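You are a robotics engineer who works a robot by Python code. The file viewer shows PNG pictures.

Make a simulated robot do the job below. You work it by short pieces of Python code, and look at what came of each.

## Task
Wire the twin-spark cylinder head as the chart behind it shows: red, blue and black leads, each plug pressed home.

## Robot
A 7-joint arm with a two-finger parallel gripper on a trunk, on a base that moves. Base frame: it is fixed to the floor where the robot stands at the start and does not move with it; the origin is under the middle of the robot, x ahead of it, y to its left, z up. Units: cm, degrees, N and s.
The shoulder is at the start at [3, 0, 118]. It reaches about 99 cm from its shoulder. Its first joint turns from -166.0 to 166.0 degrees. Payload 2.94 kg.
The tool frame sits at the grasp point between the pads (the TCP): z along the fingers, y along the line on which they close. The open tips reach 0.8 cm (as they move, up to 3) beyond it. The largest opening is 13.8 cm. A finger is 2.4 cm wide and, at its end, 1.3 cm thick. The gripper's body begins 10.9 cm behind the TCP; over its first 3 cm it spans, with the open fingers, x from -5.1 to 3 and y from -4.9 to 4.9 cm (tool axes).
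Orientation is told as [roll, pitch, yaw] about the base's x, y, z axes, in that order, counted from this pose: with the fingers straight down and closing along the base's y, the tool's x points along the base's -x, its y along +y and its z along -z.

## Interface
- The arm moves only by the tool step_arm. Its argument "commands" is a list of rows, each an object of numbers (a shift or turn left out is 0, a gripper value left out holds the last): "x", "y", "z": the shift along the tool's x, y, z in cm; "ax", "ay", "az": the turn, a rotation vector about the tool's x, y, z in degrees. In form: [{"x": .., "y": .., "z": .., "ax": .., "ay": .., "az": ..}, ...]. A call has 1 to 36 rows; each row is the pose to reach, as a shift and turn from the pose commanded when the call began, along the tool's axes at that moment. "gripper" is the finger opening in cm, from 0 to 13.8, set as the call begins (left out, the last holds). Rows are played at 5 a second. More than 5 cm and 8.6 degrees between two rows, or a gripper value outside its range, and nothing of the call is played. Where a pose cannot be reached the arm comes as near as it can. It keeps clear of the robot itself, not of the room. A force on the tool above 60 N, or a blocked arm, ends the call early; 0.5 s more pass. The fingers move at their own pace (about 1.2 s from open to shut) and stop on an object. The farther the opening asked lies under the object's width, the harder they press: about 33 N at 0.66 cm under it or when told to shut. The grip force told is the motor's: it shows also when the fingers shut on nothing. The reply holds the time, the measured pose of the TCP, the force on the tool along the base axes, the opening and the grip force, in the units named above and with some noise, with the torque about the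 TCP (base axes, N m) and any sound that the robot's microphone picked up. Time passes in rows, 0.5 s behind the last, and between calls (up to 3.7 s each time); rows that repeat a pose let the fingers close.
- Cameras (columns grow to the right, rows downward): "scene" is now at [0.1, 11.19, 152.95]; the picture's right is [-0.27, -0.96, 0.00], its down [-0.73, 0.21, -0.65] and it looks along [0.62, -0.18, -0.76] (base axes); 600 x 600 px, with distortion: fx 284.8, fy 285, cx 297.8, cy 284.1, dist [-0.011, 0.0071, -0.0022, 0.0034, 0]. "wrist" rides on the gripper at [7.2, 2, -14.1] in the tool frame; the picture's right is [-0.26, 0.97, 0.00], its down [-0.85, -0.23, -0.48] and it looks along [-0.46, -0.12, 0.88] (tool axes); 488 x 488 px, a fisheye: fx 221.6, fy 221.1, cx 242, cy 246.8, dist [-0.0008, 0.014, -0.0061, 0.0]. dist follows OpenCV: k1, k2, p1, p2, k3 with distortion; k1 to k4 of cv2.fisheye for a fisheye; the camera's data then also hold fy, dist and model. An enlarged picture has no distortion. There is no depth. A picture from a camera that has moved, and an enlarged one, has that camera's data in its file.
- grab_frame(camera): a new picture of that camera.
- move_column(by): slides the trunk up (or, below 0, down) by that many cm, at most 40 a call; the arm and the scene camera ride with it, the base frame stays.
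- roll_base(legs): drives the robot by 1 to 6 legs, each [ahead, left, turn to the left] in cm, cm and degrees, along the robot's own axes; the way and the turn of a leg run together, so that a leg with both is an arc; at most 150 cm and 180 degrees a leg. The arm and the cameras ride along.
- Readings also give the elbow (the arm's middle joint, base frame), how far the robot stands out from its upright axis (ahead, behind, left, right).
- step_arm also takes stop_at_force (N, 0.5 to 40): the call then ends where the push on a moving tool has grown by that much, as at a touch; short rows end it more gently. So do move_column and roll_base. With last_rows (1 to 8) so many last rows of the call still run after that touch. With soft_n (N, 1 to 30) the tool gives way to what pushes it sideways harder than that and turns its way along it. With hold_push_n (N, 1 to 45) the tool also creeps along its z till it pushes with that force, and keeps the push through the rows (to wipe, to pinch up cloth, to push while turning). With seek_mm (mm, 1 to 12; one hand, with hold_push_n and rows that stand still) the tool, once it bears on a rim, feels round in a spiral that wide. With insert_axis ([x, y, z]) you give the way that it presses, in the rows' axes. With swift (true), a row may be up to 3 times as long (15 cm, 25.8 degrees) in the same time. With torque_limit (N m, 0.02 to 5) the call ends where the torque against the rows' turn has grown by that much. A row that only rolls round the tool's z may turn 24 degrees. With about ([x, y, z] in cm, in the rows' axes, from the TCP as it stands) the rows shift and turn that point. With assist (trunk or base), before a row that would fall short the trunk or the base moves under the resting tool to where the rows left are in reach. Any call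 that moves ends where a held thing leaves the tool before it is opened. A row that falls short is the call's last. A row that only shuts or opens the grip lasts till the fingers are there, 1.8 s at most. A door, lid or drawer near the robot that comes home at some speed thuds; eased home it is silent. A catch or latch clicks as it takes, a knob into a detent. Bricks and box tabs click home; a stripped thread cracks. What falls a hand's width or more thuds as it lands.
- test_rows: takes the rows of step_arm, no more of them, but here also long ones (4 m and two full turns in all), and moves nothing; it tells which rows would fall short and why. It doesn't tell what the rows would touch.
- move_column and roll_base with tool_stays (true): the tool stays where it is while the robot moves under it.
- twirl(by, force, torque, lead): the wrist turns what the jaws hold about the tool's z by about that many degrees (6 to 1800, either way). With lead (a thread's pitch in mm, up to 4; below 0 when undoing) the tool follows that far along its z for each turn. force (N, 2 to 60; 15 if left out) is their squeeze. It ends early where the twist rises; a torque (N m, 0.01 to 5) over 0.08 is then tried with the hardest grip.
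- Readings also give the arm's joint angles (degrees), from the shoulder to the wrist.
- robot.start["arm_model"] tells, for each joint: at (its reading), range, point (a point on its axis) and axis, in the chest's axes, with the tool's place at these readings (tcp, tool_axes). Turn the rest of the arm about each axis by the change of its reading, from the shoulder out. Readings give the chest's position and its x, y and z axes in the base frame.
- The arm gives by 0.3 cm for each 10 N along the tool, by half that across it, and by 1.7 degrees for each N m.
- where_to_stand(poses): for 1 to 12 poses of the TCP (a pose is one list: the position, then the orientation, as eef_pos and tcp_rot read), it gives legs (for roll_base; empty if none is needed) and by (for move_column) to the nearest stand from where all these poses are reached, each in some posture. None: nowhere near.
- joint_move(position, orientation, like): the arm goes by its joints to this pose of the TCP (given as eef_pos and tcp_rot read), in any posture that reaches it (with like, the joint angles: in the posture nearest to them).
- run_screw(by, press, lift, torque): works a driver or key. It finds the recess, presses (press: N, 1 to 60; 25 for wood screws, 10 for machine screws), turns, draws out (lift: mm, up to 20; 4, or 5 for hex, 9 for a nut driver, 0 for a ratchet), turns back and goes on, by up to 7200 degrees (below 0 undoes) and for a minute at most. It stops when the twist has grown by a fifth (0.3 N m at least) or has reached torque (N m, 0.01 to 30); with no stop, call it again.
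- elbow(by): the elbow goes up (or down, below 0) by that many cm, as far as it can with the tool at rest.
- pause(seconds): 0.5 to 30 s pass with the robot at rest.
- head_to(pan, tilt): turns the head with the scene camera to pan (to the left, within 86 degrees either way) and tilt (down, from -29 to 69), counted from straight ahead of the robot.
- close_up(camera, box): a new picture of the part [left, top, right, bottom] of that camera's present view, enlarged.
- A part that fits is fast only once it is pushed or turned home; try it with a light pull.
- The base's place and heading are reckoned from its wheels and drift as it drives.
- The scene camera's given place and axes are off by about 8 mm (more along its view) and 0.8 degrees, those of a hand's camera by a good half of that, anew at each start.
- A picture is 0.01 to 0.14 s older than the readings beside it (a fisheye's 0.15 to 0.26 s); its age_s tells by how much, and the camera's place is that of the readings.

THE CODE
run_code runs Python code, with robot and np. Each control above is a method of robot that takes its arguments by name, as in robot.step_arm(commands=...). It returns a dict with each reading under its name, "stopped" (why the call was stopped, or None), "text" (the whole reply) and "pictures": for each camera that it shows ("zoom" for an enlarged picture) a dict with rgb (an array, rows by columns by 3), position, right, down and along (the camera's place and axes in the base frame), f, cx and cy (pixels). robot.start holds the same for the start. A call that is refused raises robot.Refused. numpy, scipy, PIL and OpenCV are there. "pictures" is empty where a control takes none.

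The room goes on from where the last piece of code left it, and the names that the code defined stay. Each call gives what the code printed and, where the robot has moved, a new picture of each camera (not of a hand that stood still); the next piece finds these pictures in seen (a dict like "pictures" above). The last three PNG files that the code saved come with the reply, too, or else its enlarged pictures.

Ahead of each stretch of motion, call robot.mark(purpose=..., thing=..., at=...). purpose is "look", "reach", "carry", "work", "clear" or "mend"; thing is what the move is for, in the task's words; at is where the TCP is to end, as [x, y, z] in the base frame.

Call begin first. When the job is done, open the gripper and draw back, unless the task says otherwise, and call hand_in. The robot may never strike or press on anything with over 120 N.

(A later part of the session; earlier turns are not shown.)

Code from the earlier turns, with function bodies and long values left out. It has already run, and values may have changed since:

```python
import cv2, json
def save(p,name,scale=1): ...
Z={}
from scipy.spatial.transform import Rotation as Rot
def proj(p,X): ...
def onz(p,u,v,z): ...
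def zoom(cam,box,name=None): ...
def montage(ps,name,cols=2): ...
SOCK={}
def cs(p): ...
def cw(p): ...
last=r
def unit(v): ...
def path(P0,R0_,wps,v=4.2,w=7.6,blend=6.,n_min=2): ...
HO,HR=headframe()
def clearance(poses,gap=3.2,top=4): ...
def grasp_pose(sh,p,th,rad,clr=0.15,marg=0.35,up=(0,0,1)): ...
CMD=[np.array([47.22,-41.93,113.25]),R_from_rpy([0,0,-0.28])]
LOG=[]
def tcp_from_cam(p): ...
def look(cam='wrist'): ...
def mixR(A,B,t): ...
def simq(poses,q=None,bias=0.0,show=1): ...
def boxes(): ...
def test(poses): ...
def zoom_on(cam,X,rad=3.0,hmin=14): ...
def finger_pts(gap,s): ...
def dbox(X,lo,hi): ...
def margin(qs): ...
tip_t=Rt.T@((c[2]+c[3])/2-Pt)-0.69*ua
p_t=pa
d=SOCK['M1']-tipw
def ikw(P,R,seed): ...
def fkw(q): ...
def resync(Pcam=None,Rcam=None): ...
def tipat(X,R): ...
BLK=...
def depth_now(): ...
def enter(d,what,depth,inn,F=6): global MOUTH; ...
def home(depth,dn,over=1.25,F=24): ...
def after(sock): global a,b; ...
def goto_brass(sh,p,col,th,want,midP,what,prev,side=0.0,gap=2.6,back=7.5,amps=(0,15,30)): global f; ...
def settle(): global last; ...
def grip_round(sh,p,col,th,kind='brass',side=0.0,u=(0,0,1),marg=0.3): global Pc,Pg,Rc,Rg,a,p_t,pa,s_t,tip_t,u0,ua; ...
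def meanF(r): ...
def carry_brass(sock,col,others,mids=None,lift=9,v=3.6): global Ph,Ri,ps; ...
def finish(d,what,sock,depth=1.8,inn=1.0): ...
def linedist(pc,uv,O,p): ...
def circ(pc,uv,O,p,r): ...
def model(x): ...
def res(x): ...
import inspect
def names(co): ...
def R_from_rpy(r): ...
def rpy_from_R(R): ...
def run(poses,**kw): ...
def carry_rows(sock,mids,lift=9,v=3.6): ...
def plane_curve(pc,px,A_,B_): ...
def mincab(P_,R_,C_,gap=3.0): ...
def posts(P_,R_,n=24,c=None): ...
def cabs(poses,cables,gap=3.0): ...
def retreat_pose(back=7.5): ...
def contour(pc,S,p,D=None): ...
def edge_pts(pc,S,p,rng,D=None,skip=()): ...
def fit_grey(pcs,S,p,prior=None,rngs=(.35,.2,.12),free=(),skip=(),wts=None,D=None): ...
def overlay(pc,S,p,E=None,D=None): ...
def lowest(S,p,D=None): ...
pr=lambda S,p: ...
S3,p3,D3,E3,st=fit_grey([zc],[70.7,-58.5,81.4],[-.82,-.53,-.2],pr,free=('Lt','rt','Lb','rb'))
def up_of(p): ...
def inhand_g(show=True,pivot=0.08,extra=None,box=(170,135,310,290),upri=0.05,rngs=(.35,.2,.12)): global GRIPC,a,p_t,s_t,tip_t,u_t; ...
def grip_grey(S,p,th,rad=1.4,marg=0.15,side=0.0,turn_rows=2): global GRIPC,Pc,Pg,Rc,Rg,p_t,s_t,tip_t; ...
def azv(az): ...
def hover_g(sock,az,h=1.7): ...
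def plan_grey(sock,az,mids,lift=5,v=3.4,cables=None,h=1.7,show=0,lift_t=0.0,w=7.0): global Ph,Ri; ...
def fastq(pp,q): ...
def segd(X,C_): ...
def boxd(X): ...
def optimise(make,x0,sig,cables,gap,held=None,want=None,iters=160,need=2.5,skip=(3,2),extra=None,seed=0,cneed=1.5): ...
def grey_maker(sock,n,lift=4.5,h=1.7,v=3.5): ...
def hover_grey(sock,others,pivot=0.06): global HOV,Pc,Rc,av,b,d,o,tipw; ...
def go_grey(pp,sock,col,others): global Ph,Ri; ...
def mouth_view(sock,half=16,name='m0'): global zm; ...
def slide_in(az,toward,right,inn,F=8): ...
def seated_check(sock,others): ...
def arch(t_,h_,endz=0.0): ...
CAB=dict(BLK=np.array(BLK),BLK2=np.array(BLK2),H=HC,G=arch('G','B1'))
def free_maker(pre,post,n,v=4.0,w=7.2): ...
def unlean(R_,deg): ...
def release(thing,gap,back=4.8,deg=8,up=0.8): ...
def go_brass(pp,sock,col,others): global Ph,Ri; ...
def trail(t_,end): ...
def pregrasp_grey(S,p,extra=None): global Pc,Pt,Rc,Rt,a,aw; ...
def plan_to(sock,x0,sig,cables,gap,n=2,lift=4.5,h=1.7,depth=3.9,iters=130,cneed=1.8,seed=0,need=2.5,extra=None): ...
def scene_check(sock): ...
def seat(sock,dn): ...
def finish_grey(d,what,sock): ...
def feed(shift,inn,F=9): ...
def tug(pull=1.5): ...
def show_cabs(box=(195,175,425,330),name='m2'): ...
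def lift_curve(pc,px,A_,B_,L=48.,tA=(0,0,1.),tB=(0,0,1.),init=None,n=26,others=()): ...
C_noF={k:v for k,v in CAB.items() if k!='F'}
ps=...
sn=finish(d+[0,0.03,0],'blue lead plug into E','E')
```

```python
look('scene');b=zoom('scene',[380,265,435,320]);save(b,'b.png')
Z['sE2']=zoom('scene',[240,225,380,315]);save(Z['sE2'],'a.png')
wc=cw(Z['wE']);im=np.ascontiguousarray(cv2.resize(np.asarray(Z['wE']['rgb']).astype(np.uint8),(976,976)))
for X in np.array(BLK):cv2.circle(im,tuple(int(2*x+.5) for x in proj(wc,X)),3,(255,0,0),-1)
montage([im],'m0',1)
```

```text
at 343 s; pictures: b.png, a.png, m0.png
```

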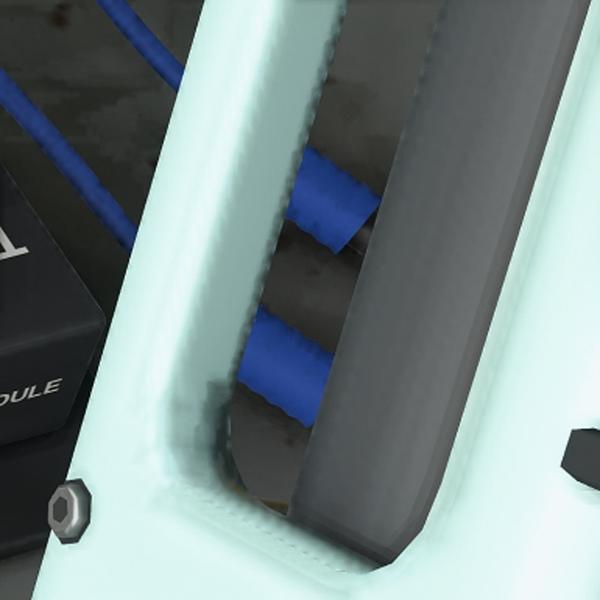

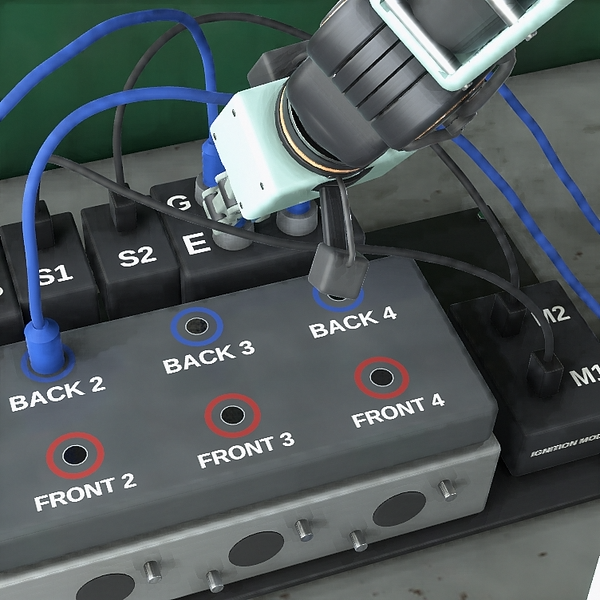

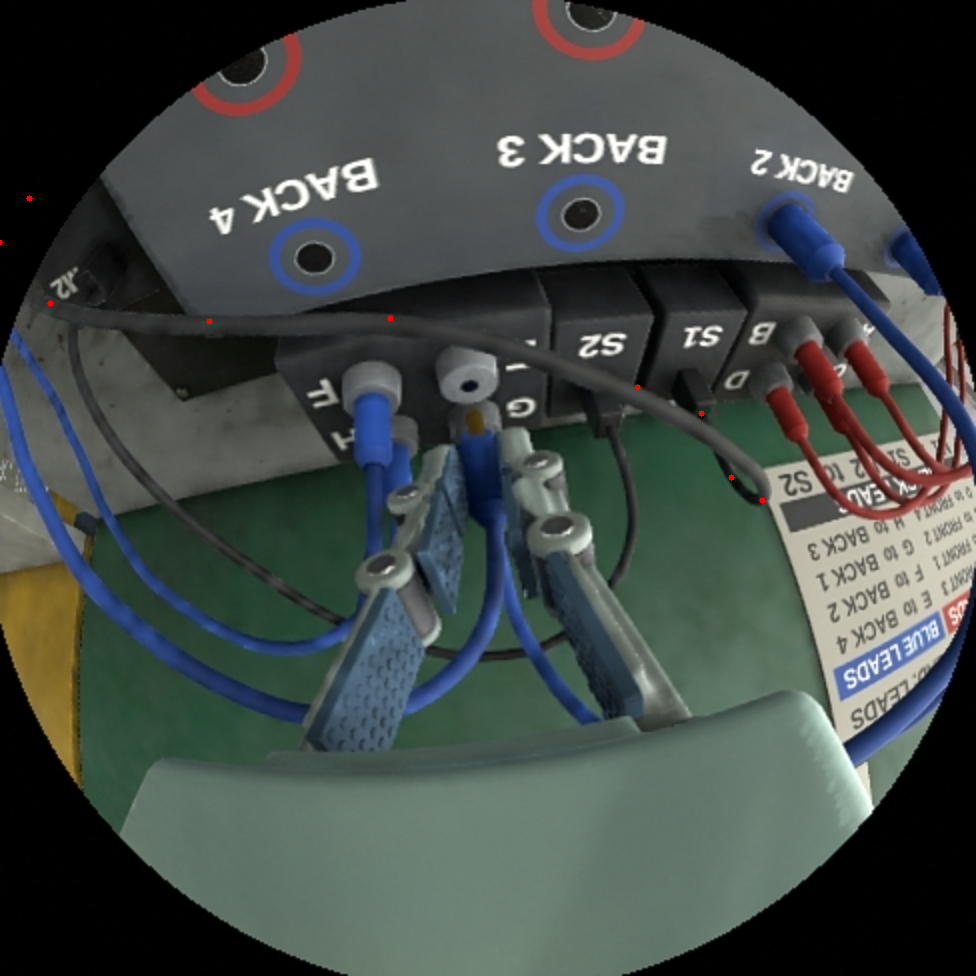

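```python
bs=cs(b);mid_=onz(bs,287,366,81.7);pE=unit([-0.75,-0.63,-0.21]);shE=mid_+1.5*pE;print(shE)
CAB['E']=trail('E',[68.3,-52.2,0])
pre=release('blue lead plug in E',2.9,back=7,deg=0,up=1.2)
Pg,Rg,_=grasp_pose(shE,pE,44,1.4,0,0.15)
post=[(Pg+[-2.5,0,11],Rg),(Pg+[0,0,3.0],Rg)]
ps,x_=optimise(free_maker(pre,post,2),[70,-24.5,106,.2,10,0,63,-40,102,.68,2,-1],[2,2,1.5,.08,6,6]*2,CAB,2.9,skip=(4,3),iters=110,cneed=2.0)
print(cabs(ps[3:],CAB,2.9),clearance(ps[3:],2.9,3))
if test(ps):
    robot.mark(purpose='reach',thing='blue lead from E, grey plug',at=[float(x) for x in Pg])
    r=run(ps);S1,p1=pregrasp_grey(shE,pE)
```

```text
[ 65.24 -54.24  81.39]
t 343.8 P [83.08, -22.44, 96.75] rpy [0.2, -35.7, 10.0] F [-0.4, 0.2, 1.2] gap 2.92 0.1 q [ 42.  35.  33. 120.  38.  -3. -67.] err [ 0.09 -0.05 -0.03] 0.36 chest [24.05, -15.2, 118.14]
  > joints allow a turn about the tool's z of: [320.0, -230.0]
cost 526 rows 19 margins [119.  58. 113.  22. 125.  53. 105.] max step 12.0 q2 min 17.0 end q [ 26.  60.  -3.  78. -34.  60. -46.] box 6.4 cable 2.2
[70.36, -23.08, 105.94, 0.37, 21.09, 1.51, 62.93, -42.26, 104.88, 0.72, 2.43, -2.36]
{'BLK': (1.3, 0), 'BLK2': (4.1, 15), 'H': (1.3, 15), 'G': (9.1, 0), 'F': (3.1, 0), 'E': (0.4, 15)} [((2.2, 15), ('finger', 'module')), ((3.4, 15), ('finger', 'table')), ((3.5, 15), ('finger', 'plate'))]
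TEST: every row is in reach
t 348.0 P [67.32, -52.44, 86.5] rpy [0.1, 33.9, 40.0] F [0.6, 0.8, 0.5] gap 2.92 0.0 q [ 27.  60.  -2.  78. -34.  60. -45.] err [-0.01  0.05 -0.02] 0.12 chest [24.07, -15.2, 118.14]
  > joints allow a turn about the tool's z of: [270.0, -140.0]
plug [ 65.34 -53.97  81.5 ] [-0.76 -0.61 -0.23] {'body+': (12, 0.02), 'body-': (12, -0.02), 'rear': (9, 0.03), 'cone': (5, 0.06)} tcp err [-0.17  0.16  0.05]
at 348 s; pictures: scene, wrist, m1.png
```

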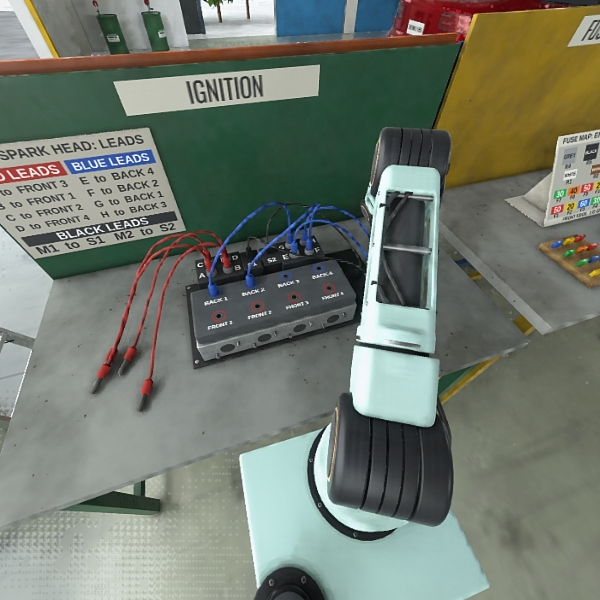

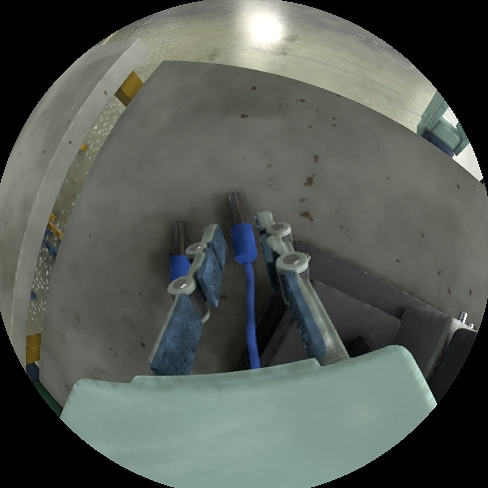

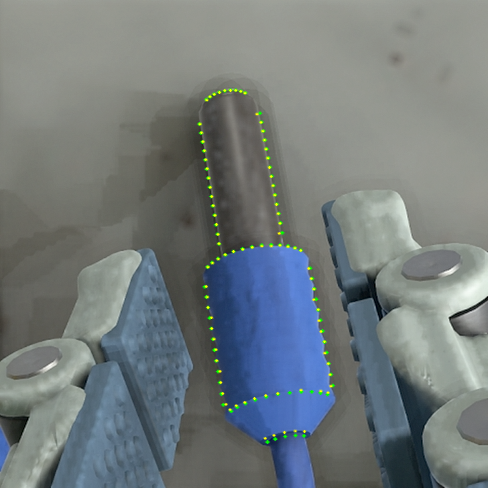

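```python
P_,R_,s_=grasp_pose(S1,p1,44,1.45,0,0.12)
X=np.r_[finger_pts(2.9,1),finger_pts(2.9,-1)]@R_.T+P_;Xh=(X-HO)@HR;lo,hi=boxes()['module'];lo=np.array(lo)+[0,0.3,0]
cl=dbox(Xh,lo,hi);print('tab',X[:,2].min()-80,'module',cl)
if cl>0.5:ok=grip_grey(S1,p1,44,rad=1.45,marg=0.12)
```

```text
tab 0.5136403114821775 module 1.0538141036124833
t 349.9 P [67.22, -52.44, 83.54] rpy [-0.1, 32.6, 38.9] F [-0.9, 0.7, 1.0] gap 2.92 0.0 q [ 27.  63.  -2.  77. -34.  58. -44.] err [-0.35  0.03 -0.06] 0.11 chest [24.06, -15.19, 118.14]
  > joints allow a turn about the tool's z of: [270.0, -140.0]
t 350.8 P [67.23, -52.44, 83.56] rpy [-0.2, 32.6, 38.9] F [-0.1, -0.9, 0.8] gap 2.2 33.2 q [ 27.  63.  -2.  77. -34.  58. -44.] err [-0.34  0.03 -0.04] 0.15 chest [24.06, -15.19, 118.14]
  > mean force: [-0.17, 0.06, 0.33]
  > joints allow a turn about the tool's z of: [270.0, -140.0]
in hand: theta 45.7 skew -1.3 shoulder a 3.02 u -1.43 y 0.09 lead 2.92 tip [3.95 0.   5.86] {}
tip in the room [ 62.24 -56.35  80.56] lowest 79.94 axis [-0.75 -0.63 -0.2 ]
at 351 s; pictures: scene, wrist, m1.png
```

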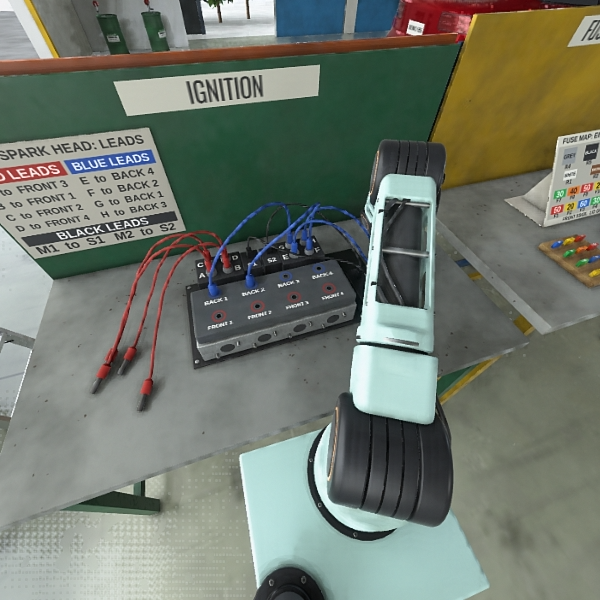

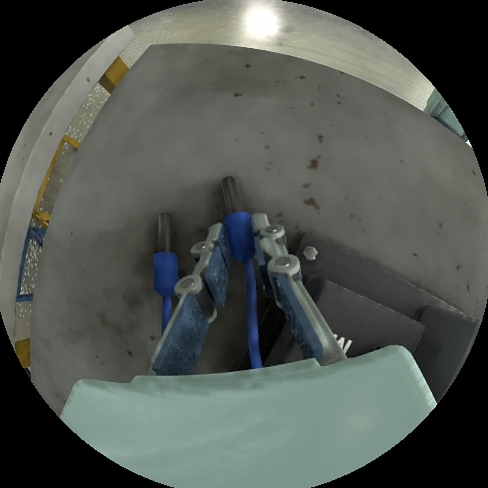

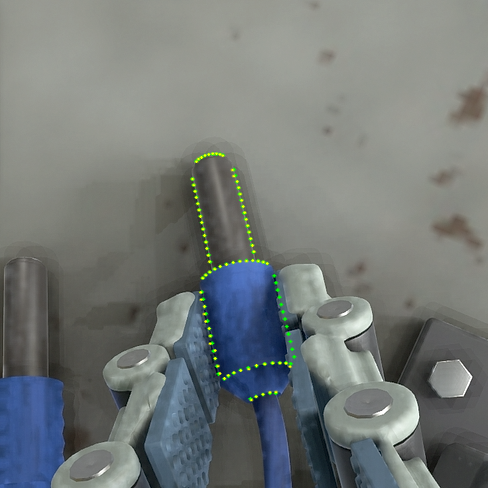

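```python
aH=zoom_on('wrist',[70.6,-58.4,81.4],5);aHw=cw(aH);SH,pH,_,E,st=fit_grey([aHw],S3,p3,lambda S,p:[(lowest(S,p)-80)/.02],rngs=(.6,.35,.2,.12));print('H plug',SH,pH)
exec(inspect.getsource(grey_maker).replace("h=1.7,v=3.5","h=1.7,v=3.5,vert=None").replace("(Ph_+[0,0,2.5],Ri_,1.2)","(Ph_+[0,0,VERT],Ri_,1.2)"));VERT=7.0
del CAB['E']
def ex_blk(pp):
    return sum(80*max(1.3-segd(np.array([P_+R_@(tip_t-p_t*k) for k in np.arange(0,7,.5)]),CAB['BLK']),0) for P_,R_ in pp)
CB={k:v for k,v in CAB.items() if k!='BLK'}
ps,x_=plan_to('B4',[190,61,-47,95,.28,0,0,69,-33,101,.75,0,0],[6]+[2,3,1.5,.07,6,6]*2,CB,2.2,iters=110,extra=ex_blk)
print(cabs(ps[3:],dict(BLK=CAB['BLK']),2.2))
for P_,R_ in ps[8:]:print((P_+R_@tip_t).round(1),round(segd(np.array([P_+R_@(tip_t-p_t*k) for k in np.arange(0,7,.5)]),CAB['BLK']),1),cabs([(P_,R_)],dict(BLK=CAB['BLK'],F=CAB['F']),2.2))
_=show_cabs((230,180,370,320))
```

```text
H plug [ 70.73 -58.33  81.33] [-0.82 -0.54 -0.18]
cost 573 rows 23 margins [ 98.  55. 109.  44. 130.  53.  54.] max step 7.0 q2 min 23.0 end q [  63.   50.   35.  102.   28.   44. -118.] box 4.0 cable 3.9
[238.93, 61.45, -53.65, 97.48, 0.24, 6.87, -4.67, 62.89, -47.82, 104.67, 0.71, -13.4, 3.95]
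{'BLK2': (4.5, 0), 'H': (1.7, 0), 'G': (9.8, 14), 'F': (5.2, 18)} end clearance [((0.0, 0), ('finger', 'head')), ((3.2, 0), ('finger', 'coilR')), ((3.5, 0), ('finger', 'block'))]
{'BLK': (0.0, 17)}
[ 61.7 -53.1  97.6] 14.2 {'BLK': (12.7, 0), 'F': (23.9, 0)}
[ 62.  -51.4 100.3] 15.4 {'BLK': (13.9, 0), 'F': (24.5, 0)}
[ 62.7 -49.2 102.5] 15.5 {'BLK': (15.0, 0), 'F': (24.7, 0)}
[ 64.  -46.5 103.7] 14.3 {'BLK': (14.8, 0), 'F': (23.8, 0)}
[ 65.9 -43.4 103.7] 12.1 {'BLK': (13.3, 0), 'F': (20.6, 0)}
[ 68.2 -40.  103. ] 9.1 {'BLK': (11.6, 0), 'F': (17.0, 0)}
[ 70.6 -36.5 102.4] 6.4 {'BLK': (10.2, 0), 'F': (13.5, 0)}
[ 72.9 -33.  101.9] 4.6 {'BLK': (8.9, 0), 'F': (10.2, 0)}
[ 75.2 -29.6 101.5] 3.2 {'BLK': (7.6, 0), 'F': (7.1, 0)}
[ 76.8 -27.1 100.2] 2.1 {'BLK': (5.8, 0), 'F': (5.3, 0)}
[ 76.8 -27.1  97.2] 1.5 {'BLK': (2.9, 0), 'F': (5.4, 0)}
[ 76.8 -27.1  95.2] 1.5 {'BLK': (1.0, 0), 'F': (5.4, 0)}
[ 76.8 -27.1  94.2] 1.5 {'BLK': (0.0, 0), 'F': (5.3, 0)}
at 351 s; pictures: m2.png
```

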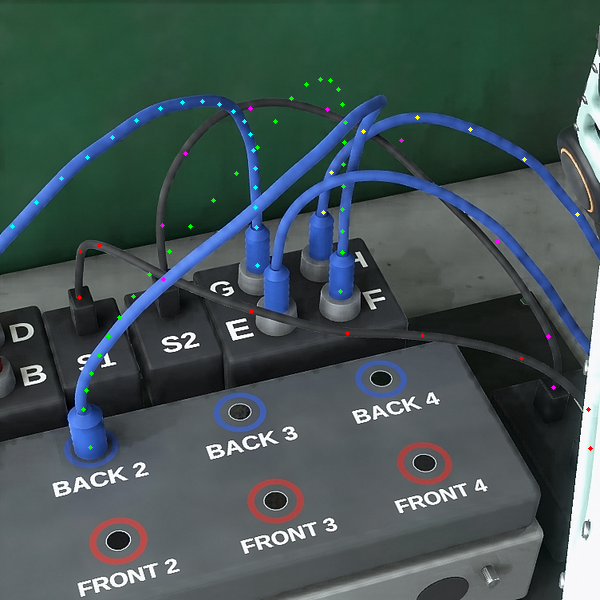

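```python
zc=cs(_)
Fpx=[(346,220),(350,180),(357,145),(370,115),(381,101),(372,101),(350,119),(310,156),(260,200),(210,237),(160,280),(120,322),(95,358),(85,390)]
X,e_=lift_curve(zc,Fpx,SOCK['F']+[0,0,3.6],SOCK['B2']+[0,0,3.65],init=CAB['F'][1:-1]+np.sin(np.linspace(0,np.pi,len(CAB['F'])-2))[:,None]*[-2,-2,-1]);print(round(e_,2),X[::2].round(1).tolist());CAB['F']=np.r_[[SOCK['F']],X,[SOCK['B2']]]
CB={k:v for k,v in CAB.items() if k not in('BLK','F')}
ps,x_=plan_to('B4',[184,61,-47,96,.28,0,0,68,-35,101.5,.75,0,0],[0]+[2,3,1.5,.07,6,6]*2,CB,2.2,iters=110,extra=ex_blk)
for P_,R_ in ps[10:]+[(ps[-1][0]-[0,0,5.6],ps[-1][1])]:
    Ft=(CAB['F']-P_)@R_;k=(np.abs(Ft[:,1])<5.5)&(Ft[:,0]>-6)&(Ft[:,0]<9)&(Ft[:,2]<3)&(Ft[:,2]>-35)
    print((P_+R_@tip_t).round(1),round(segd(np.array([P_+R_@(tip_t-p_t*k) for k in np.arange(0,7,.5)]),CAB['BLK']),1),cabs([(P_,R_)],dict(BLK=CAB['BLK'],F=CAB['F']),2.2),Ft[k].round(1).tolist()[::2])
_=show_cabs((230,180,370,320))
```

```text
0.02 [[84.8, -26.8, 97.1], [84.9, -27.0, 100.8], [84.7, -27.1, 104.5], [83.7, -27.3, 108.0], [81.6, -27.3, 111.0], [79.0, -25.8, 113.1], [76.5, -23.1, 113.5], [74.7, -20.1, 112.6], [74.0, -16.8, 110.9], [74.1, -13.9, 108.8], [74.6, -11.3, 106.1], [75.2, -9.4, 103.1], [75.8, -8.0, 99.7], [76.3, -7.1, 96.1]]
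cost 1171 rows 30 margins [101.  55. 119.  10.  21.  54.   0.] max step 17.0 q2 min 9.0 end q [  34.   30.    9.  137.  143.   32. -172.] box 3.1 cable 3.3
[184.0, 53.62, -40.95, 100.47, 0.2, 1.37, -0.09, 67.79, -36.82, 99.15, 0.84, 7.85, -7.93]
{'BLK2': (4.5, 0), 'H': (1.7, 0), 'G': (9.9, 21)} end clearance [((0.0, 0), ('finger', 'head')), ((3.5, 0), ('finger', 'block')), ((4.2, 0), ('finger', 'coilR'))]
[ 54.8 -42.6  98.7] 13.8 {'BLK': (12.3, 0), 'F': (13.9, 0)} []
[ 54.8 -41.2  99.6] 14.6 {'BLK': (13.1, 0), 'F': (14.8, 0)} []
[ 55.6 -40.3  99.8] 14.6 {'BLK': (13.0, 0), 'F': (15.4, 0)} []
[ 56.9 -39.8  99.5] 13.9 {'BLK': (12.2, 0), 'F': (15.8, 0)} []
[ 58.4 -39.3  99.2] 13.1 {'BLK': (11.4, 0), 'F': (16.2, 0)} []
[ 59.9 -38.8  99. ] 11.9 {'BLK': (10.8, 0), 'F': (16.7, 0)} []
[ 61.5 -38.4  98.8] 10.5 {'BLK': (10.2, 0), 'F': (17.2, 0)} []
[ 63.2 -37.9  98.8] 9.1 {'BLK': (9.6, 0), 'F': (17.4, 0)} []
[ 64.8 -37.5  98.8] 7.8 {'BLK': (9.2, 0), 'F': (16.7, 0)} []
[ 66.6 -36.8  99. ] 6.4 {'BLK': (8.9, 0), 'F': (15.5, 0)} []
[ 68.5 -35.6  99.4] 5.0 {'BLK': (8.2, 0), 'F': (13.7, 0)} []
[ 70.6 -33.7  99.8] 3.8 {'BLK': (7.6, 0), 'F': (11.2, 0)} []
[ 72.9 -31.3 100.3] 2.8 {'BLK': (6.9, 0), 'F': (8.1, 0)} []
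[ 75.3 -28.8 100.8] 2.4 {'BLK': (6.8, 0), 'F': (5.1, 0)} []
[ 76.8 -27.1 100.1] 2.1 {'BLK': (5.8, 0), 'F': (3.7, 0)} [[-5.5, 4.3, -3.5]]
[ 76.8 -27.1  97.2] 1.5 {'BLK': (3.3, 0), 'F': (5.5, 0)} []
[ 76.8 -27.1  95.2] 1.5 {'BLK': (1.9, 0), 'F': (5.2, 0)} []
[ 76.8 -27.1  94.2] 1.5 {'BLK': (1.3, 0), 'F': (5.2, 0)} []
[ 76.8 -27.1  88.6] 3.4 {'BLK': (-0.1, 0), 'F': (6.2, 0)} []
at 351 s; pictures: m2.png
```

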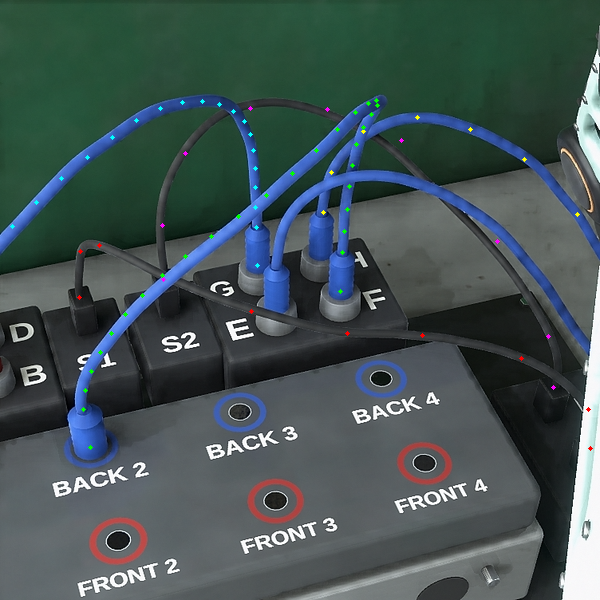

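```python
cands=[]
for az,x0 in((188,[61,-47,96,.28,0,0,70,-31,101.5,.7,8,0]),(188,[63,-45,96,.3,-8,0,70,-33,101.5,.75,-15,0]),(202,[61,-47,96,.28,0,0,69,-34,101.5,.75,0,0])):
    pp,xx=plan_to('B4',[az]+x0,[0]+[2,3,1.5,.07,6,6]*2,CB,2.2,iters=90,extra=ex_blk,seed=1);cands.append((pp,xx));print()
```

```text
cost 1158 rows 28 margins [ 95.  55. 110.  11.  28.  54.   0.] max step 18.0 q2 min 10.0 end q [  41.   31.   15.  136.  136.   30. -172.] box 3.1 cable 3.0
[188.0, 60.1, -45.41, 96.22, 0.03, 4.37, -8.72, 70.08, -27.68, 101.77, 0.97, 13.89, -0.55]
{'BLK2': (4.5, 0), 'H': (1.7, 0), 'G': (9.9, 19)} end clearance [((0.0, 0), ('finger', 'head')), ((3.5, 0), ('finger', 'block')), ((4.1, 0), ('finger', 'coilR'))]

cost 1224 rows 27 margins [116.  55. 131.  10.  30.  54.   4.] max step 14.0 q2 min -4.0 end q [  35.   30.    9.  136.  134.   32. -168.] box 3.1 cable 3.1
[188.0, 57.58, -49.2, 93.71, 0.13, -3.53, 8.03, 66.48, -29.69, 104.77, 0.85, -2.56, -3.03]
{'BLK2': (4.5, 0), 'H': (1.7, 0), 'G': (9.9, 18)} end clearance [((0.0, 0), ('finger', 'head')), ((3.5, 0), ('finger', 'block')), ((4.1, 0), ('finger', 'coilR'))]

cost 772 rows 25 margins [102.  55. 114.  18.  61.  54.  11.] max step 15.0 q2 min 10.0 end q [  61.   37.   32.  129.  103.   21. -161.] box 3.5 cable 3.2
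[202.0, 63.36, -50.18, 98.42, 0.23, -10.32, -1.48, 66.14, -31.22, 101.77, 0.61, -4.38, 3.98]
{'BLK2': (4.5, 0), 'H': (1.7, 0), 'G': (10.1, 16)} end clearance [((0.0, 0), ('finger', 'head')), ((3.5, 0), ('finger', 'block')), ((3.7, 0), ('finger', 'coilR'))]
at 351 s; pictures: none, as the robot has not moved
```

```python
def jbase(qa,qb):
    return lambda t:fkw(np.array(qa)+(np.array(qb)-qa)*np.clip(t,0,1))[1]
def grey_maker(sock,n,lift=4.5,h=1.7,v=3.5):
    Pa,Ra=CMD[0].copy(),CMD[1].copy();soft=[(Pa+[0,0,z_],Ra) for z_ in(.3,.9,1.9)] if Pa[2]<86 else [];Ps=soft[-1][0] if soft else Pa
    def make(x):
        Ph_,Ri_=hover_g(sock,x[0],h);base=BASE or (lambda t:mixR(Ra,Ri_,np.clip(t,0,1)))
        wps=([(Pa+[0,0,lift],Ra)] if lift else [])+[tipat(m_[:3],Rot.from_rotvec(np.radians([m_[4],m_[5],0])).as_matrix()@base(m_[3])) for m_ in np.reshape(x[1:],(n,6))]+[(Ph_+[0,0,VERT],Ri_,1.2),(Ph_,Ri_)]
        return soft+path(Ps,Ra,wps,v=v,w=7.0)
    return make
Ph_,Ri_=hover_g('B4',186,8.7);qa=np.array(last['joint angles'])
for seed_ in([0,15,-10,135,-40,-20,10],[20,15,10,135,-20,-20,-20],[40,20,30,135,10,-15,-50]):
    qb=ikw(Ph_,Ri_,np.array(seed_,float));print(qb.round())
qb=ikw(Ph_,Ri_,np.array([20,15,10,135,-20,-20,-20.]));BASE=jbase(qa,qb)
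ps,x_=plan_to('B4',[186,62,-48,96,.3,0,0,67,-37,101,.62,0,0,73,-30,101.5,.85,0,0],[0]+[2,2,1.5,.05,4,4]*3,CB,2.2,n=3,iters=130,extra=ex_blk,seed=1)
_=simq(ps,show=2)
```

```text
[ 24.   9.  -3. 134. -82. -24.  57.]
[ 62.  11.  38. 134. -82. -17.  55.]
[ 92.  25.  74. 134.  -9.  -2. -25.]
cost 747 rows 24 margins [ 74.  55.  75.  10. 130.  54. 117.] max step 14.0 q2 min 13.0 end q [ 75.  46.  54. 136.   7. -22. -55.] box 3.4 cable 3.6
[186.0, 61.08, -52.16, 93.37, 0.17, 0.29, -9.4, 71.55, -35.87, 97.31, 0.69, 5.73, 3.34, 80.67, -30.41, 101.74, 0.89, -0.07, -2.65]
{'BLK2': (4.5, 0), 'H': (1.7, 0), 'G': (9.1, 14)} end clearance [((0.0, 0), ('finger', 'head')), ((3.5, 0), ('finger', 'block')), ((4.2, 0), ('finger', 'coilR'))]
0 [ 68. -52.  84.] [ 27.  63.  -1.  76. -34.  59. -45.] 0.0 elbow [ 57. -31. 131.]
2 [ 68. -52.  86.] [ 27.  61.  -1.  77. -34.  60. -45.] 0.0 elbow [ 56. -31. 132.]
4 [ 67. -52.  89.] [ 28.  55.  -1.  83. -33.  58. -44.] 0.0 elbow [ 55. -30. 136.]
6 [ 66. -50.  94.] [ 28.  40.  -2. 100. -33.  44. -37.] 0.0 elbow [ 49. -28. 144.]
8 [ 66. -47.  98.] [ 30.  28.  -1. 112. -30.  34. -32.] 0.0 elbow [ 44. -25. 148.]
10 [ 68. -43. 100.] [ 33.  21.   4. 119. -22.  26. -31.] 0.0 elbow [ 40. -24. 151.]
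12 [ 70. -38. 103.] [ 38.  15.  11. 125. -10.  17. -33.] 0.0 elbow [ 38. -23. 152.]
14 [ 73. -34. 105.] [ 51.  13.  28. 129.   7.   7. -41.] 0.0 elbow [ 35. -23. 153.]
16 [ 78. -30. 108.] [ 72.  18.  54. 130.  17.  -3. -48.] 0.0 elbow [ 34. -27. 152.]
18 [ 75. -27. 107.] [ 90.  27.  72. 135.  13.  -3. -48.] 0.0 elbow [ 30. -33. 150.]
20 [ 75. -27. 102.] [ 82.  35.  63. 136.  11. -12. -51.] 0.0 elbow [ 33. -36. 147.]
21 [ 75. -27. 101.] [ 80.  36.  62. 137.  10. -13. -51.] 0.0 elbow [ 34. -37. 146.]
at 351 s; pictures: none, as the robot has not moved
```

```python
def ex2(pp):
    return ex_blk(pp)+sum(60*max((P_+R_@tip_t)[0]-76.95,0) for P_,R_ in pp)
cands=[]
for seed_,az in(([0,15,-10,135,-40,-20,10],186),([20,15,10,135,-20,-20,-20],186),([40,20,30,135,10,-15,-50],192)):
    Ph_,Ri_=hover_g('B4',az,8.7);qb=ikw(Ph_,Ri_,np.array(seed_,float));BASE=jbase(qa,qb)
    pp,xx=plan_to('B4',[az,62,-48,96,.3,0,0,67,-37,101,.62,0,0,73,-30,101.5,.85,0,0],[0]+[2,2,1.5,.05,4,4]*3,CB,2.2,n=3,iters=150,extra=ex2,seed=2);cands.append((pp,xx));print()
```

```text
cost 951 rows 25 margins [137.  55. 130.   7.  85.  54. 117.] max step 13.0 q2 min 5.0 end q [ 14.  31. -14. 136. -48. -40.  23.] box 3.5 cable 3.4
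[186.0, 61.27, -52.67, 94.6, 0.18, 1.01, 2.08, 63.65, -36.43, 98.39, 0.59, -1.75, 3.68, 73.18, -30.05, 98.89, 0.82, 3.2, 0.18]
{'BLK2': (4.5, 0), 'H': (1.7, 0), 'G': (9.9, 16)} end clearance [((0.0, 0), ('finger', 'head')), ((3.5, 0), ('finger', 'block')), ((4.2, 0), ('finger', 'coilR'))]

cost 828 rows 28 margins [137.  55. 117.  10.  84.  54. 118.] max step 10.0 q2 min 10.0 end q [  8.  32. -21. 136. -49. -42.  26.] box 2.8 cable 3.4
[186.0, 57.4, -53.93, 95.51, 0.12, -19.16, -2.79, 64.9, -34.85, 93.05, 0.5, -0.21, 0.36, 72.41, -41.74, 97.44, 0.72, 0.17, -6.56]
{'BLK2': (4.5, 0), 'H': (1.7, 0), 'G': (9.9, 19)} end clearance [((0.0, 0), ('finger', 'head')), ((3.5, 0), ('finger', 'block')), ((4.2, 0), ('finger', 'coilR'))]

cost 951 rows 27 margins [113.  55. 125.  13.  37.  54.   4.] max step 14.0 q2 min 8.0 end q [  43.   32.   15.  134.  127.   30. -168.] box 3.6 cable 3.5
[192.0, 56.61, -51.52, 97.19, 0.09, -8.96, 2.44, 62.1, -35.0, 107.81, 0.59, -7.71, 15.45, 66.07, -29.95, 97.57, 0.91, 7.1, 10.55]
{'BLK2': (4.5, 0), 'H': (1.7, 0), 'G': (9.9, 18)} end clearance [((0.0, 0), ('finger', 'head')), ((3.5, 0), ('finger', 'block')), ((4.0, 0), ('finger', 'coilR'))]
at 351 s; pictures: none, as the robot has not moved
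```

```python
VERT=6.5;Ph_,Ri_=hover_g('B4',186,8.2);qb=ikw(Ph_,Ri_,np.array([0,15,-10,135,-40,-20,10.]));BASE=jbase(qa,qb)
def ex3(pp):
    T_=np.array([P_+R_@tip_t for P_,R_ in pp]);return ex2(pp)+6*np.linalg.norm(np.diff(T_,axis=0),axis=1).sum()
ps,x_=plan_to('B4',cands[0][1],[0]+[1.5,1.5,1.2,.04,4,4]*3,CB,2.2,n=3,iters=260,extra=ex3,seed=3)
qs=simq(ps,show=0)
for (P_,R_),q_ in zip(ps,qs):print((P_+R_@tip_t).round(1),q_.round(),round(segd(np.array([P_+R_@(tip_t-p_t*k) for k in np.arange(0,7,.5)]),CAB['BLK']),1),cabs([(P_,R_)],dict(BLK=CAB['BLK'],F=CAB['F']),2.2))
test(ps+[(ps[-1][0]-[0,0,5.6],ps[-1][1])])
```

```text
cost 1031 rows 23 margins [ 75.  55.  75.  10. 130.  54. 123.] max step 14.0 q2 min 19.0 end q [ 73.  44.  52. 136.   2. -22. -49.] box 3.1 cable 3.1
[186.0, 66.3, -47.12, 95.62, 0.32, 13.99, -1.07, 71.05, -41.15, 96.53, 0.51, 16.26, 5.46, 76.27, -34.58, 95.13, 0.87, 1.63, 2.16]
{'BLK2': (3.3, 11), 'H': (1.7, 0), 'G': (10.0, 14)} end clearance [((0.0, 0), ('finger', 'head')), ((3.5, 0), ('finger', 'block')), ((4.2, 0), ('finger', 'coilR'))]
[ 62.5 -56.5  81.1] [ 27.  63.  -1.  76. -34.  59. -45.] 13.5 {'BLK': (3.3, 0), 'F': (8.8, 0)}
[ 62.5 -56.5  81.7] [ 27.  63.  -1.  77. -34.  59. -45.] 13.3 {'BLK': (3.4, 0), 'F': (8.8, 0)}
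[ 62.5 -56.5  82.7] [ 27.  61.  -1.  77. -34.  60. -45.] 12.9 {'BLK': (3.6, 0), 'F': (8.8, 0)}
[ 62.5 -56.5  84.1] [ 27.  60.  -1.  78. -33.  61. -46.] 12.5 {'BLK': (4.1, 0), 'F': (8.8, 0)}
[ 62.8 -55.6  86.2] [ 28.  55.  -1.  82. -32.  59. -45.] 11.2 {'BLK': (5.2, 0), 'F': (9.1, 0)}
[ 63.5 -53.7  88.3] [ 28.  48.   1.  89. -31.  54. -42.] 9.5 {'BLK': (6.0, 0), 'F': (9.8, 0)}
[ 64.3 -51.7  90.5] [ 29.  41.   2.  95. -29.  49. -40.] 8.3 {'BLK': (5.4, 0), 'F': (10.7, 0)}
[ 65.1 -49.7  92.6] [ 30.  34.   3. 101. -26.  45. -38.] 7.3 {'BLK': (5.4, 0), 'F': (11.4, 0)}
[ 66.1 -47.7  94.7] [ 31.  29.   4. 106. -24.  40. -36.] 7.3 {'BLK': (5.3, 0), 'F': (11.3, 0)}
[ 67.9 -45.1  95.9] [ 31.  25.   6. 109. -20.  37. -34.] 6.4 {'BLK': (4.8, 0), 'F': (10.1, 0)}
[ 70.2 -42.2  96.3] [ 32.  23.   8. 111. -16.  33. -32.] 4.3 {'BLK': (3.7, 0), 'F': (8.3, 0)}
[ 71.9 -40.1  96.2] [ 34.  21.  10. 114. -11.  26. -32.] 2.9 {'BLK': (3.1, 0), 'F': (7.2, 0)}
[ 73.1 -38.5  95.8] [ 38.  20.  15. 119.  -5.  18. -35.] 2.0 {'BLK': (3.0, 0), 'F': (6.9, 0)}
[ 74.4 -36.9  95.4] [ 46.  19.  23. 124.   1.   9. -40.] 1.9 {'BLK': (3.0, 0), 'F': (6.7, 0)}
[ 75.5 -35.2  95.4] [ 58.  21.  36. 128.   7.   1. -45.] 2.4 {'BLK': (3.1, 0), 'F': (6.4, 0)}
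[ 76.3 -32.8  96.5] [ 71.  23.  50. 131.   7.  -3. -45.] 2.3 {'BLK': (3.6, 0), 'F': (6.2, 0)}
[ 76.6 -29.8  98.6] [ 83.  24.  63. 133.   7.  -3. -43.] 1.8 {'BLK': (5.0, 0), 'F': (5.5, 0)}
[ 76.8 -27.2 100. ] [ 89.  27.  72. 135.   7.  -3. -42.] 2.1 {'BLK': (5.7, 0), 'F': (3.9, 0)}
[ 76.8 -27.1  97.2] [ 84.  31.  66. 136.   5.  -8. -43.] 1.5 {'BLK': (3.3, 0), 'F': (5.6, 0)}
[ 76.8 -27.1  95.2] [ 81.  34.  62. 136.   5. -12. -44.] 1.5 {'BLK': (1.9, 0), 'F': (5.4, 0)}
[ 76.8 -27.1  94.2] [ 79.  35.  60. 137.   4. -13. -45.] 1.5 {'BLK': (1.2, 0), 'F': (5.4, 0)}
TEST: every row is in reach
at 351 s; pictures: scene, wrist
```

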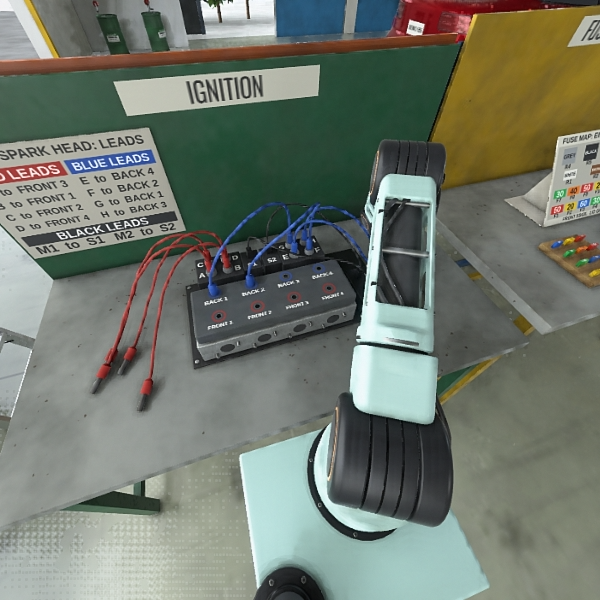

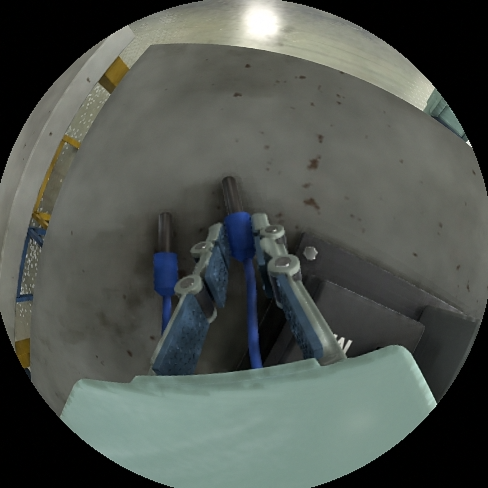

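```python
VERT=1.6;x0=x_.copy();x0[3]=96.2;x0[9]=97.2;x0[15]=96.8
def ex4(pp):
    return ex3(pp)+sum(60*max(2.6-segd(np.array([P_+R_@(tip_t-p_t*k) for k in np.arange(0,7,.5)]),CAB['BLK']),0) for P_,R_ in pp if (P_+R_@tip_t)[1]<-34)
ps,x_=plan_to('B4',x0,[0]+[.8,.8,.6,.03,3,3]*3,CB,2.2,n=3,iters=160,extra=ex4,seed=3)
qs=simq(ps,show=0)
for (P_,R_),q_ in list(zip(ps,qs))[6:]:print((P_+R_@tip_t).round(1),q_.round(),round(segd(np.array([P_+R_@(tip_t-p_t*k) for k in np.arange(0,7,.5)]),CAB['BLK']),1),cabs([(P_,R_)],dict(BLK=CAB['BLK'],BLK2=CAB['BLK2'],F=CAB['F']),2.2))
```

```text
cost 925 rows 22 margins [ 87.  55.  90.  10. 130.  54. 126.] max step 14.0 q2 min 17.0 end q [ 67.  40.  44. 136. -12. -22. -32.] box 3.0 cable 3.1
[186.0, 67.12, -46.59, 96.47, 0.36, 14.29, -4.47, 72.35, -40.4, 96.39, 0.47, 16.33, -9.3, 76.75, -35.28, 95.99, 0.85, -2.33, 3.15]
{'BLK2': (3.2, 11), 'H': (1.7, 0), 'G': (10.9, 15)} end clearance [((0.0, 0), ('finger', 'head')), ((3.5, 0), ('finger', 'block')), ((4.2, 0), ('finger', 'coilR'))]
[ 64.1 -52.5  89.6] [ 30.  43.   1.  94. -29.  49. -40.] 8.8 {'BLK': (5.9, 0), 'BLK2': (8.4, 0), 'F': (10.9, 0)}
[ 64.9 -50.9  91.4] [ 31.  37.   3. 100. -27.  44. -38.] 7.9 {'BLK': (5.4, 0), 'BLK2': (9.6, 0), 'F': (11.7, 0)}
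[ 65.7 -49.2  93.3] [ 32.  31.   4. 105. -25.  39. -37.] 7.5 {'BLK': (5.8, 0), 'BLK2': (9.1, 0), 'F': (12.2, 0)}
[ 66.6 -47.5  95.1] [ 33.  26.   5. 110. -22.  34. -35.] 7.8 {'BLK': (5.7, 0), 'BLK2': (8.5, 0), 'F': (12.2, 0)}
[ 68.1 -45.5  96.1] [ 33.  22.   6. 114. -20.  29. -34.] 6.9 {'BLK': (5.4, 0), 'BLK2': (7.8, 0), 'F': (11.3, 0)}
[ 70.1 -43.   96.4] [ 33.  19.   8. 117. -17.  23. -31.] 4.9 {'BLK': (4.3, 0), 'BLK2': (6.3, 0), 'F': (9.5, 0)}
[ 72.2 -40.5  96.3] [ 34.  18.   9. 121. -14.  16. -30.] 3.4 {'BLK': (3.4, 0), 'BLK2': (4.9, 0), 'F': (7.8, 0)}
[ 74.1 -38.3  96.2] [ 36.  17.  13. 125. -10.   8. -29.] 2.7 {'BLK': (3.5, 0), 'BLK2': (4.0, 0), 'F': (6.6, 0)}
[ 75.7 -36.2  96. ] [ 43.  18.  21. 128.  -6.   0. -31.] 2.7 {'BLK': (3.7, 0), 'BLK2': (3.2, 0), 'F': (5.7, 0)}
[ 76.6 -33.7  95.9] [ 55.  20.  34. 131.  -5.  -5. -31.] 2.9 {'BLK': (3.4, 0), 'BLK2': (3.5, 0), 'F': (5.2, 0)}
[ 76.8 -30.8  95.8] [ 68.  23.  48. 133.  -8.  -8. -28.] 2.2 {'BLK': (3.0, 0), 'BLK2': (4.6, 0), 'F': (5.2, 0)}
[ 76.8 -28.3  95.8] [ 76.  28.  56. 135. -11. -10. -26.] 1.6 {'BLK': (2.5, 0), 'BLK2': (6.1, 0), 'F': (5.3, 0)}
[ 76.8 -27.1  95.1] [ 77.  30.  57. 136. -12. -12. -26.] 1.5 {'BLK': (1.9, 0), 'BLK2': (6.8, 0), 'F': (5.4, 0)}
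[ 76.8 -27.1  94.2] [ 75.  32.  55. 137. -12. -14. -27.] 1.5 {'BLK': (1.2, 0), 'BLK2': (7.0, 0), 'F': (5.4, 0)}
at 351 s; pictures: none, as the robot has not moved
```

```python
ok=go_grey(ps,'B4','blue',['F4','F3','B3'])
```

```text
TEST: every row is in reach
t 353.0 P [68.79, -48.11, 95.17] rpy [-10.9, 15.4, 28.7] F [0.4, -0.5, 0.6] gap 0.0 24.0 q [ 30.  39.   1.  98. -28.  46. -39.] err [0. 0. 0.] 0.0 chest [24.19, -15.33, 118.2]
  > joints allow a turn about the tool's z of: [280.0, -150.0]
  > stopped in row 9: the held thing left the tool; the commanded pose is now the measured one
  STOPPED stopped in row 9: the held thing left the tool; the commanded pose is now the measured one
at 353 s; pictures: scene, wrist
```

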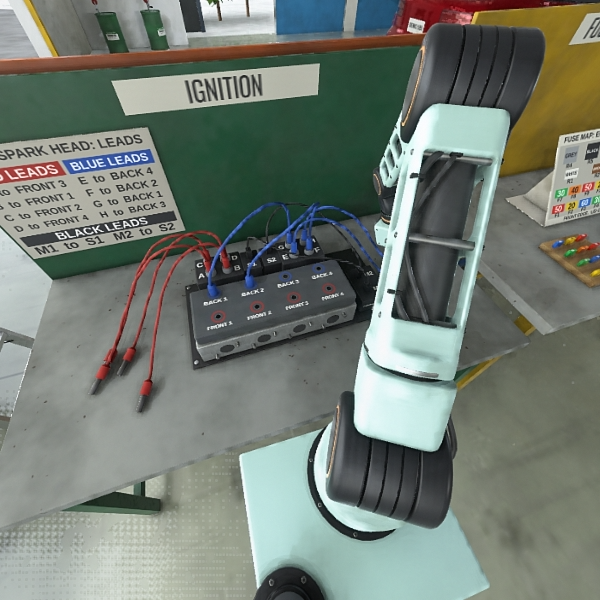

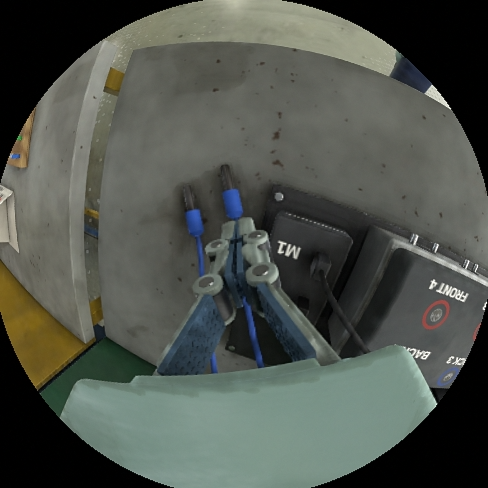

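```python
print(LOG[-1][2]['text'])
Pc,Rc=tcp_from_cam(look());a=zoom_on('wrist',[66,-55,81.4],8);aw=cw(a)
S1,p1,_,E,st=fit_grey([aw],S1,p1,lambda S,p:[(lowest(S,p)-80)/.02],rngs=(1.0,.6,.35,.2,.12));print('E plug',S1,p1,st)
SH2,pH2,_,E2,st=fit_grey([aw],SH,pH,lambda S,p:[(lowest(S,p)-80)/.02],rngs=(.6,.35,.2,.12));print('H plug',SH2,pH2)
montage([overlay(aw,S1,p1,E[0]),overlay(aw,SH2,pH2,E2[0])],'m0')
```

```text
clock: 353.0
eef_pos: [68.79, -48.11, 95.17]
tcp_rot: [-10.9, 15.4, 28.7]
wrist_force: [0.4, -0.5, 0.6]
ft_torque: [0.01, 0.0, 0.01]
finger_gap: 0.0
finger_force: 24.0
joint angles: [29.5, 38.8, 1.2, 97.8, -27.7, 45.8, -39.0]
elbow: [49.22, -27.48, 144.23]
joints allow a turn about the tool's z of: [280.0, -150.0]
trunk travel left (down, up): [-40.2, 5.2]
robot x, y, heading: [24.27, -14.9, -0.3]
stands out: [53.1, 28.3, 28.3, 35.0]
chest position: [24.19, -15.33, 118.2]
chest axes: [[1.0, -0.0053, -0.0004], [0.0053, 1.0, 0.0001], [0.0004, -0.0001, 1.0]]
head pan, tilt: [-15.9, 49.6]
stopped in row 9: the held thing left the tool; the commanded pose is now the measured one
E plug [ 66.05 -53.73  82.4 ] [-0.68 -0.55 -0.48] [{'tube+': (14, -0.01), 'tube-': (14, 0.01), 'body+': (12, 0.04), 'body-': (12, -0.04), 'tip': (9, -0.0), 'sh': (9, -0.01), 'rear': (5, 0.01), 'cone': (3, 0.01)}]
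H plug [ 70.77 -58.69  81.26] [-0.83 -0.53 -0.16]
at 353 s; pictures: m0.png
```

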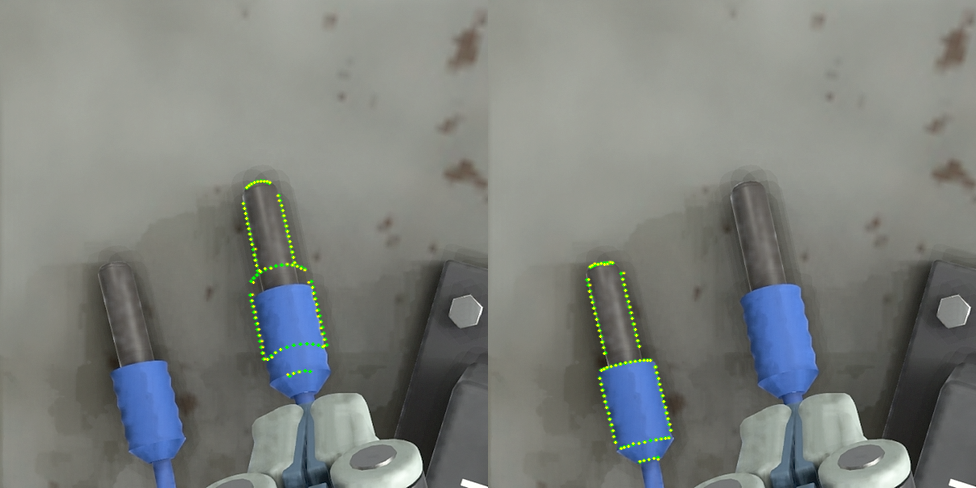

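```python
t_=onz(aw,260,186,80.62);s_=onz(aw,283,289,81.3)
S1,p1,_,E,st=fit_grey([aw],s_,t_-s_,lambda S,p:[(lowest(S,p)-80)/.02]);print('E plug',S1,p1,st)
montage([overlay(aw,S1,p1,E[0])],'m0',1)
for th_ in(44,47,50):
    P_,R_,_=grasp_pose(S1,p1,th_,1.4,0,0.12)
    X=np.r_[finger_pts(2.9,1),finger_pts(2.9,-1)]@R_.T+P_;Xh=(X-HO)@HR;print(th_,'tab',(X[:,2].min()-80).round(2),'module',round(dbox(Xh,lo,hi),2),'plate',round(dbox(Xh,*boxes()['plate']),2))
```

```text
E plug [ 66.46 -53.8   81.51] [-0.82 -0.53 -0.23] [{'tube+': (14, -0.01), 'tube-': (14, 0.02), 'body+': (12, 0.01), 'body-': (12, 0.01), 'tip': (9, -0.0), 'sh': (13, -0.01), 'rear': (9, -0.01), 'cone': (5, 0.01)}]
44 tab 0.56 module 1.2 plate 1.77
47 tab 0.58 module 1.43 plate 1.77
50 tab 0.6 module 1.65 plate 1.76
at 353 s; pictures: m0.png
```

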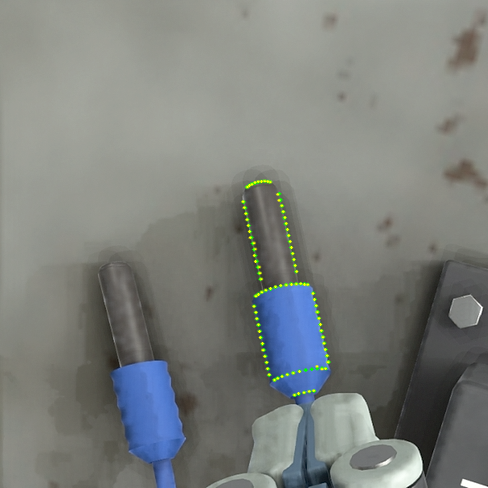

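```python
resync()
Pg,Rg,_=grasp_pose(S1,p1,43,1.45,0,0.12)
ps=path(*CMD,[(Pg+[-.6,0,6.5],mixR(CMD[1],Rg,.8)),(Pg+[0,0,2.9],Rg)],v=3.5,w=7);qs=simq(ps,show=0);print(len(ps),margin(qs),clearance(ps,2.9,2),cabs(ps,CAB))
if test(ps):
    robot.mark(purpose='mend',thing='blue lead from E, grey plug (slipped out)',at=[float(x) for x in Pg])
    r=run(ps,gripper=2.9);S1,p1=pregrasp_grey(S1,p1)
```

```text
6 (array([135.,  54., 145.,  52., 134.,  48., 128.]), np.float64(8.0)) [((2.1, 5), ('finger', 'module')), ((3.3, 5), ('finger', 'plate'))] {'BLK': (4.9, 5), 'BLK2': (4.1, 5), 'H': (0.3, 5), 'G': (17.0, 5), 'F': (9.6, 5)}
TEST: every row is in reach
t 354.7 P [68.56, -52.37, 86.59] rpy [0.3, 33.6, 33.5] F [0.8, -0.5, -0.2] gap 2.88 0.0 q [ 27.  64.  -2.  70. -30.  67. -44.] err [-0.15 -0.03  0.06] 0.39 chest [24.12, -15.17, 118.21]
  > joints allow a turn about the tool's z of: [260.0, -140.0]
plug [ 66.39 -53.51  81.66] [-0.8  -0.53 -0.27] {'cone': (5, 0.02)} tcp err [-0.21  0.02  0.04]
at 355 s; pictures: scene, wrist, m1.png
```

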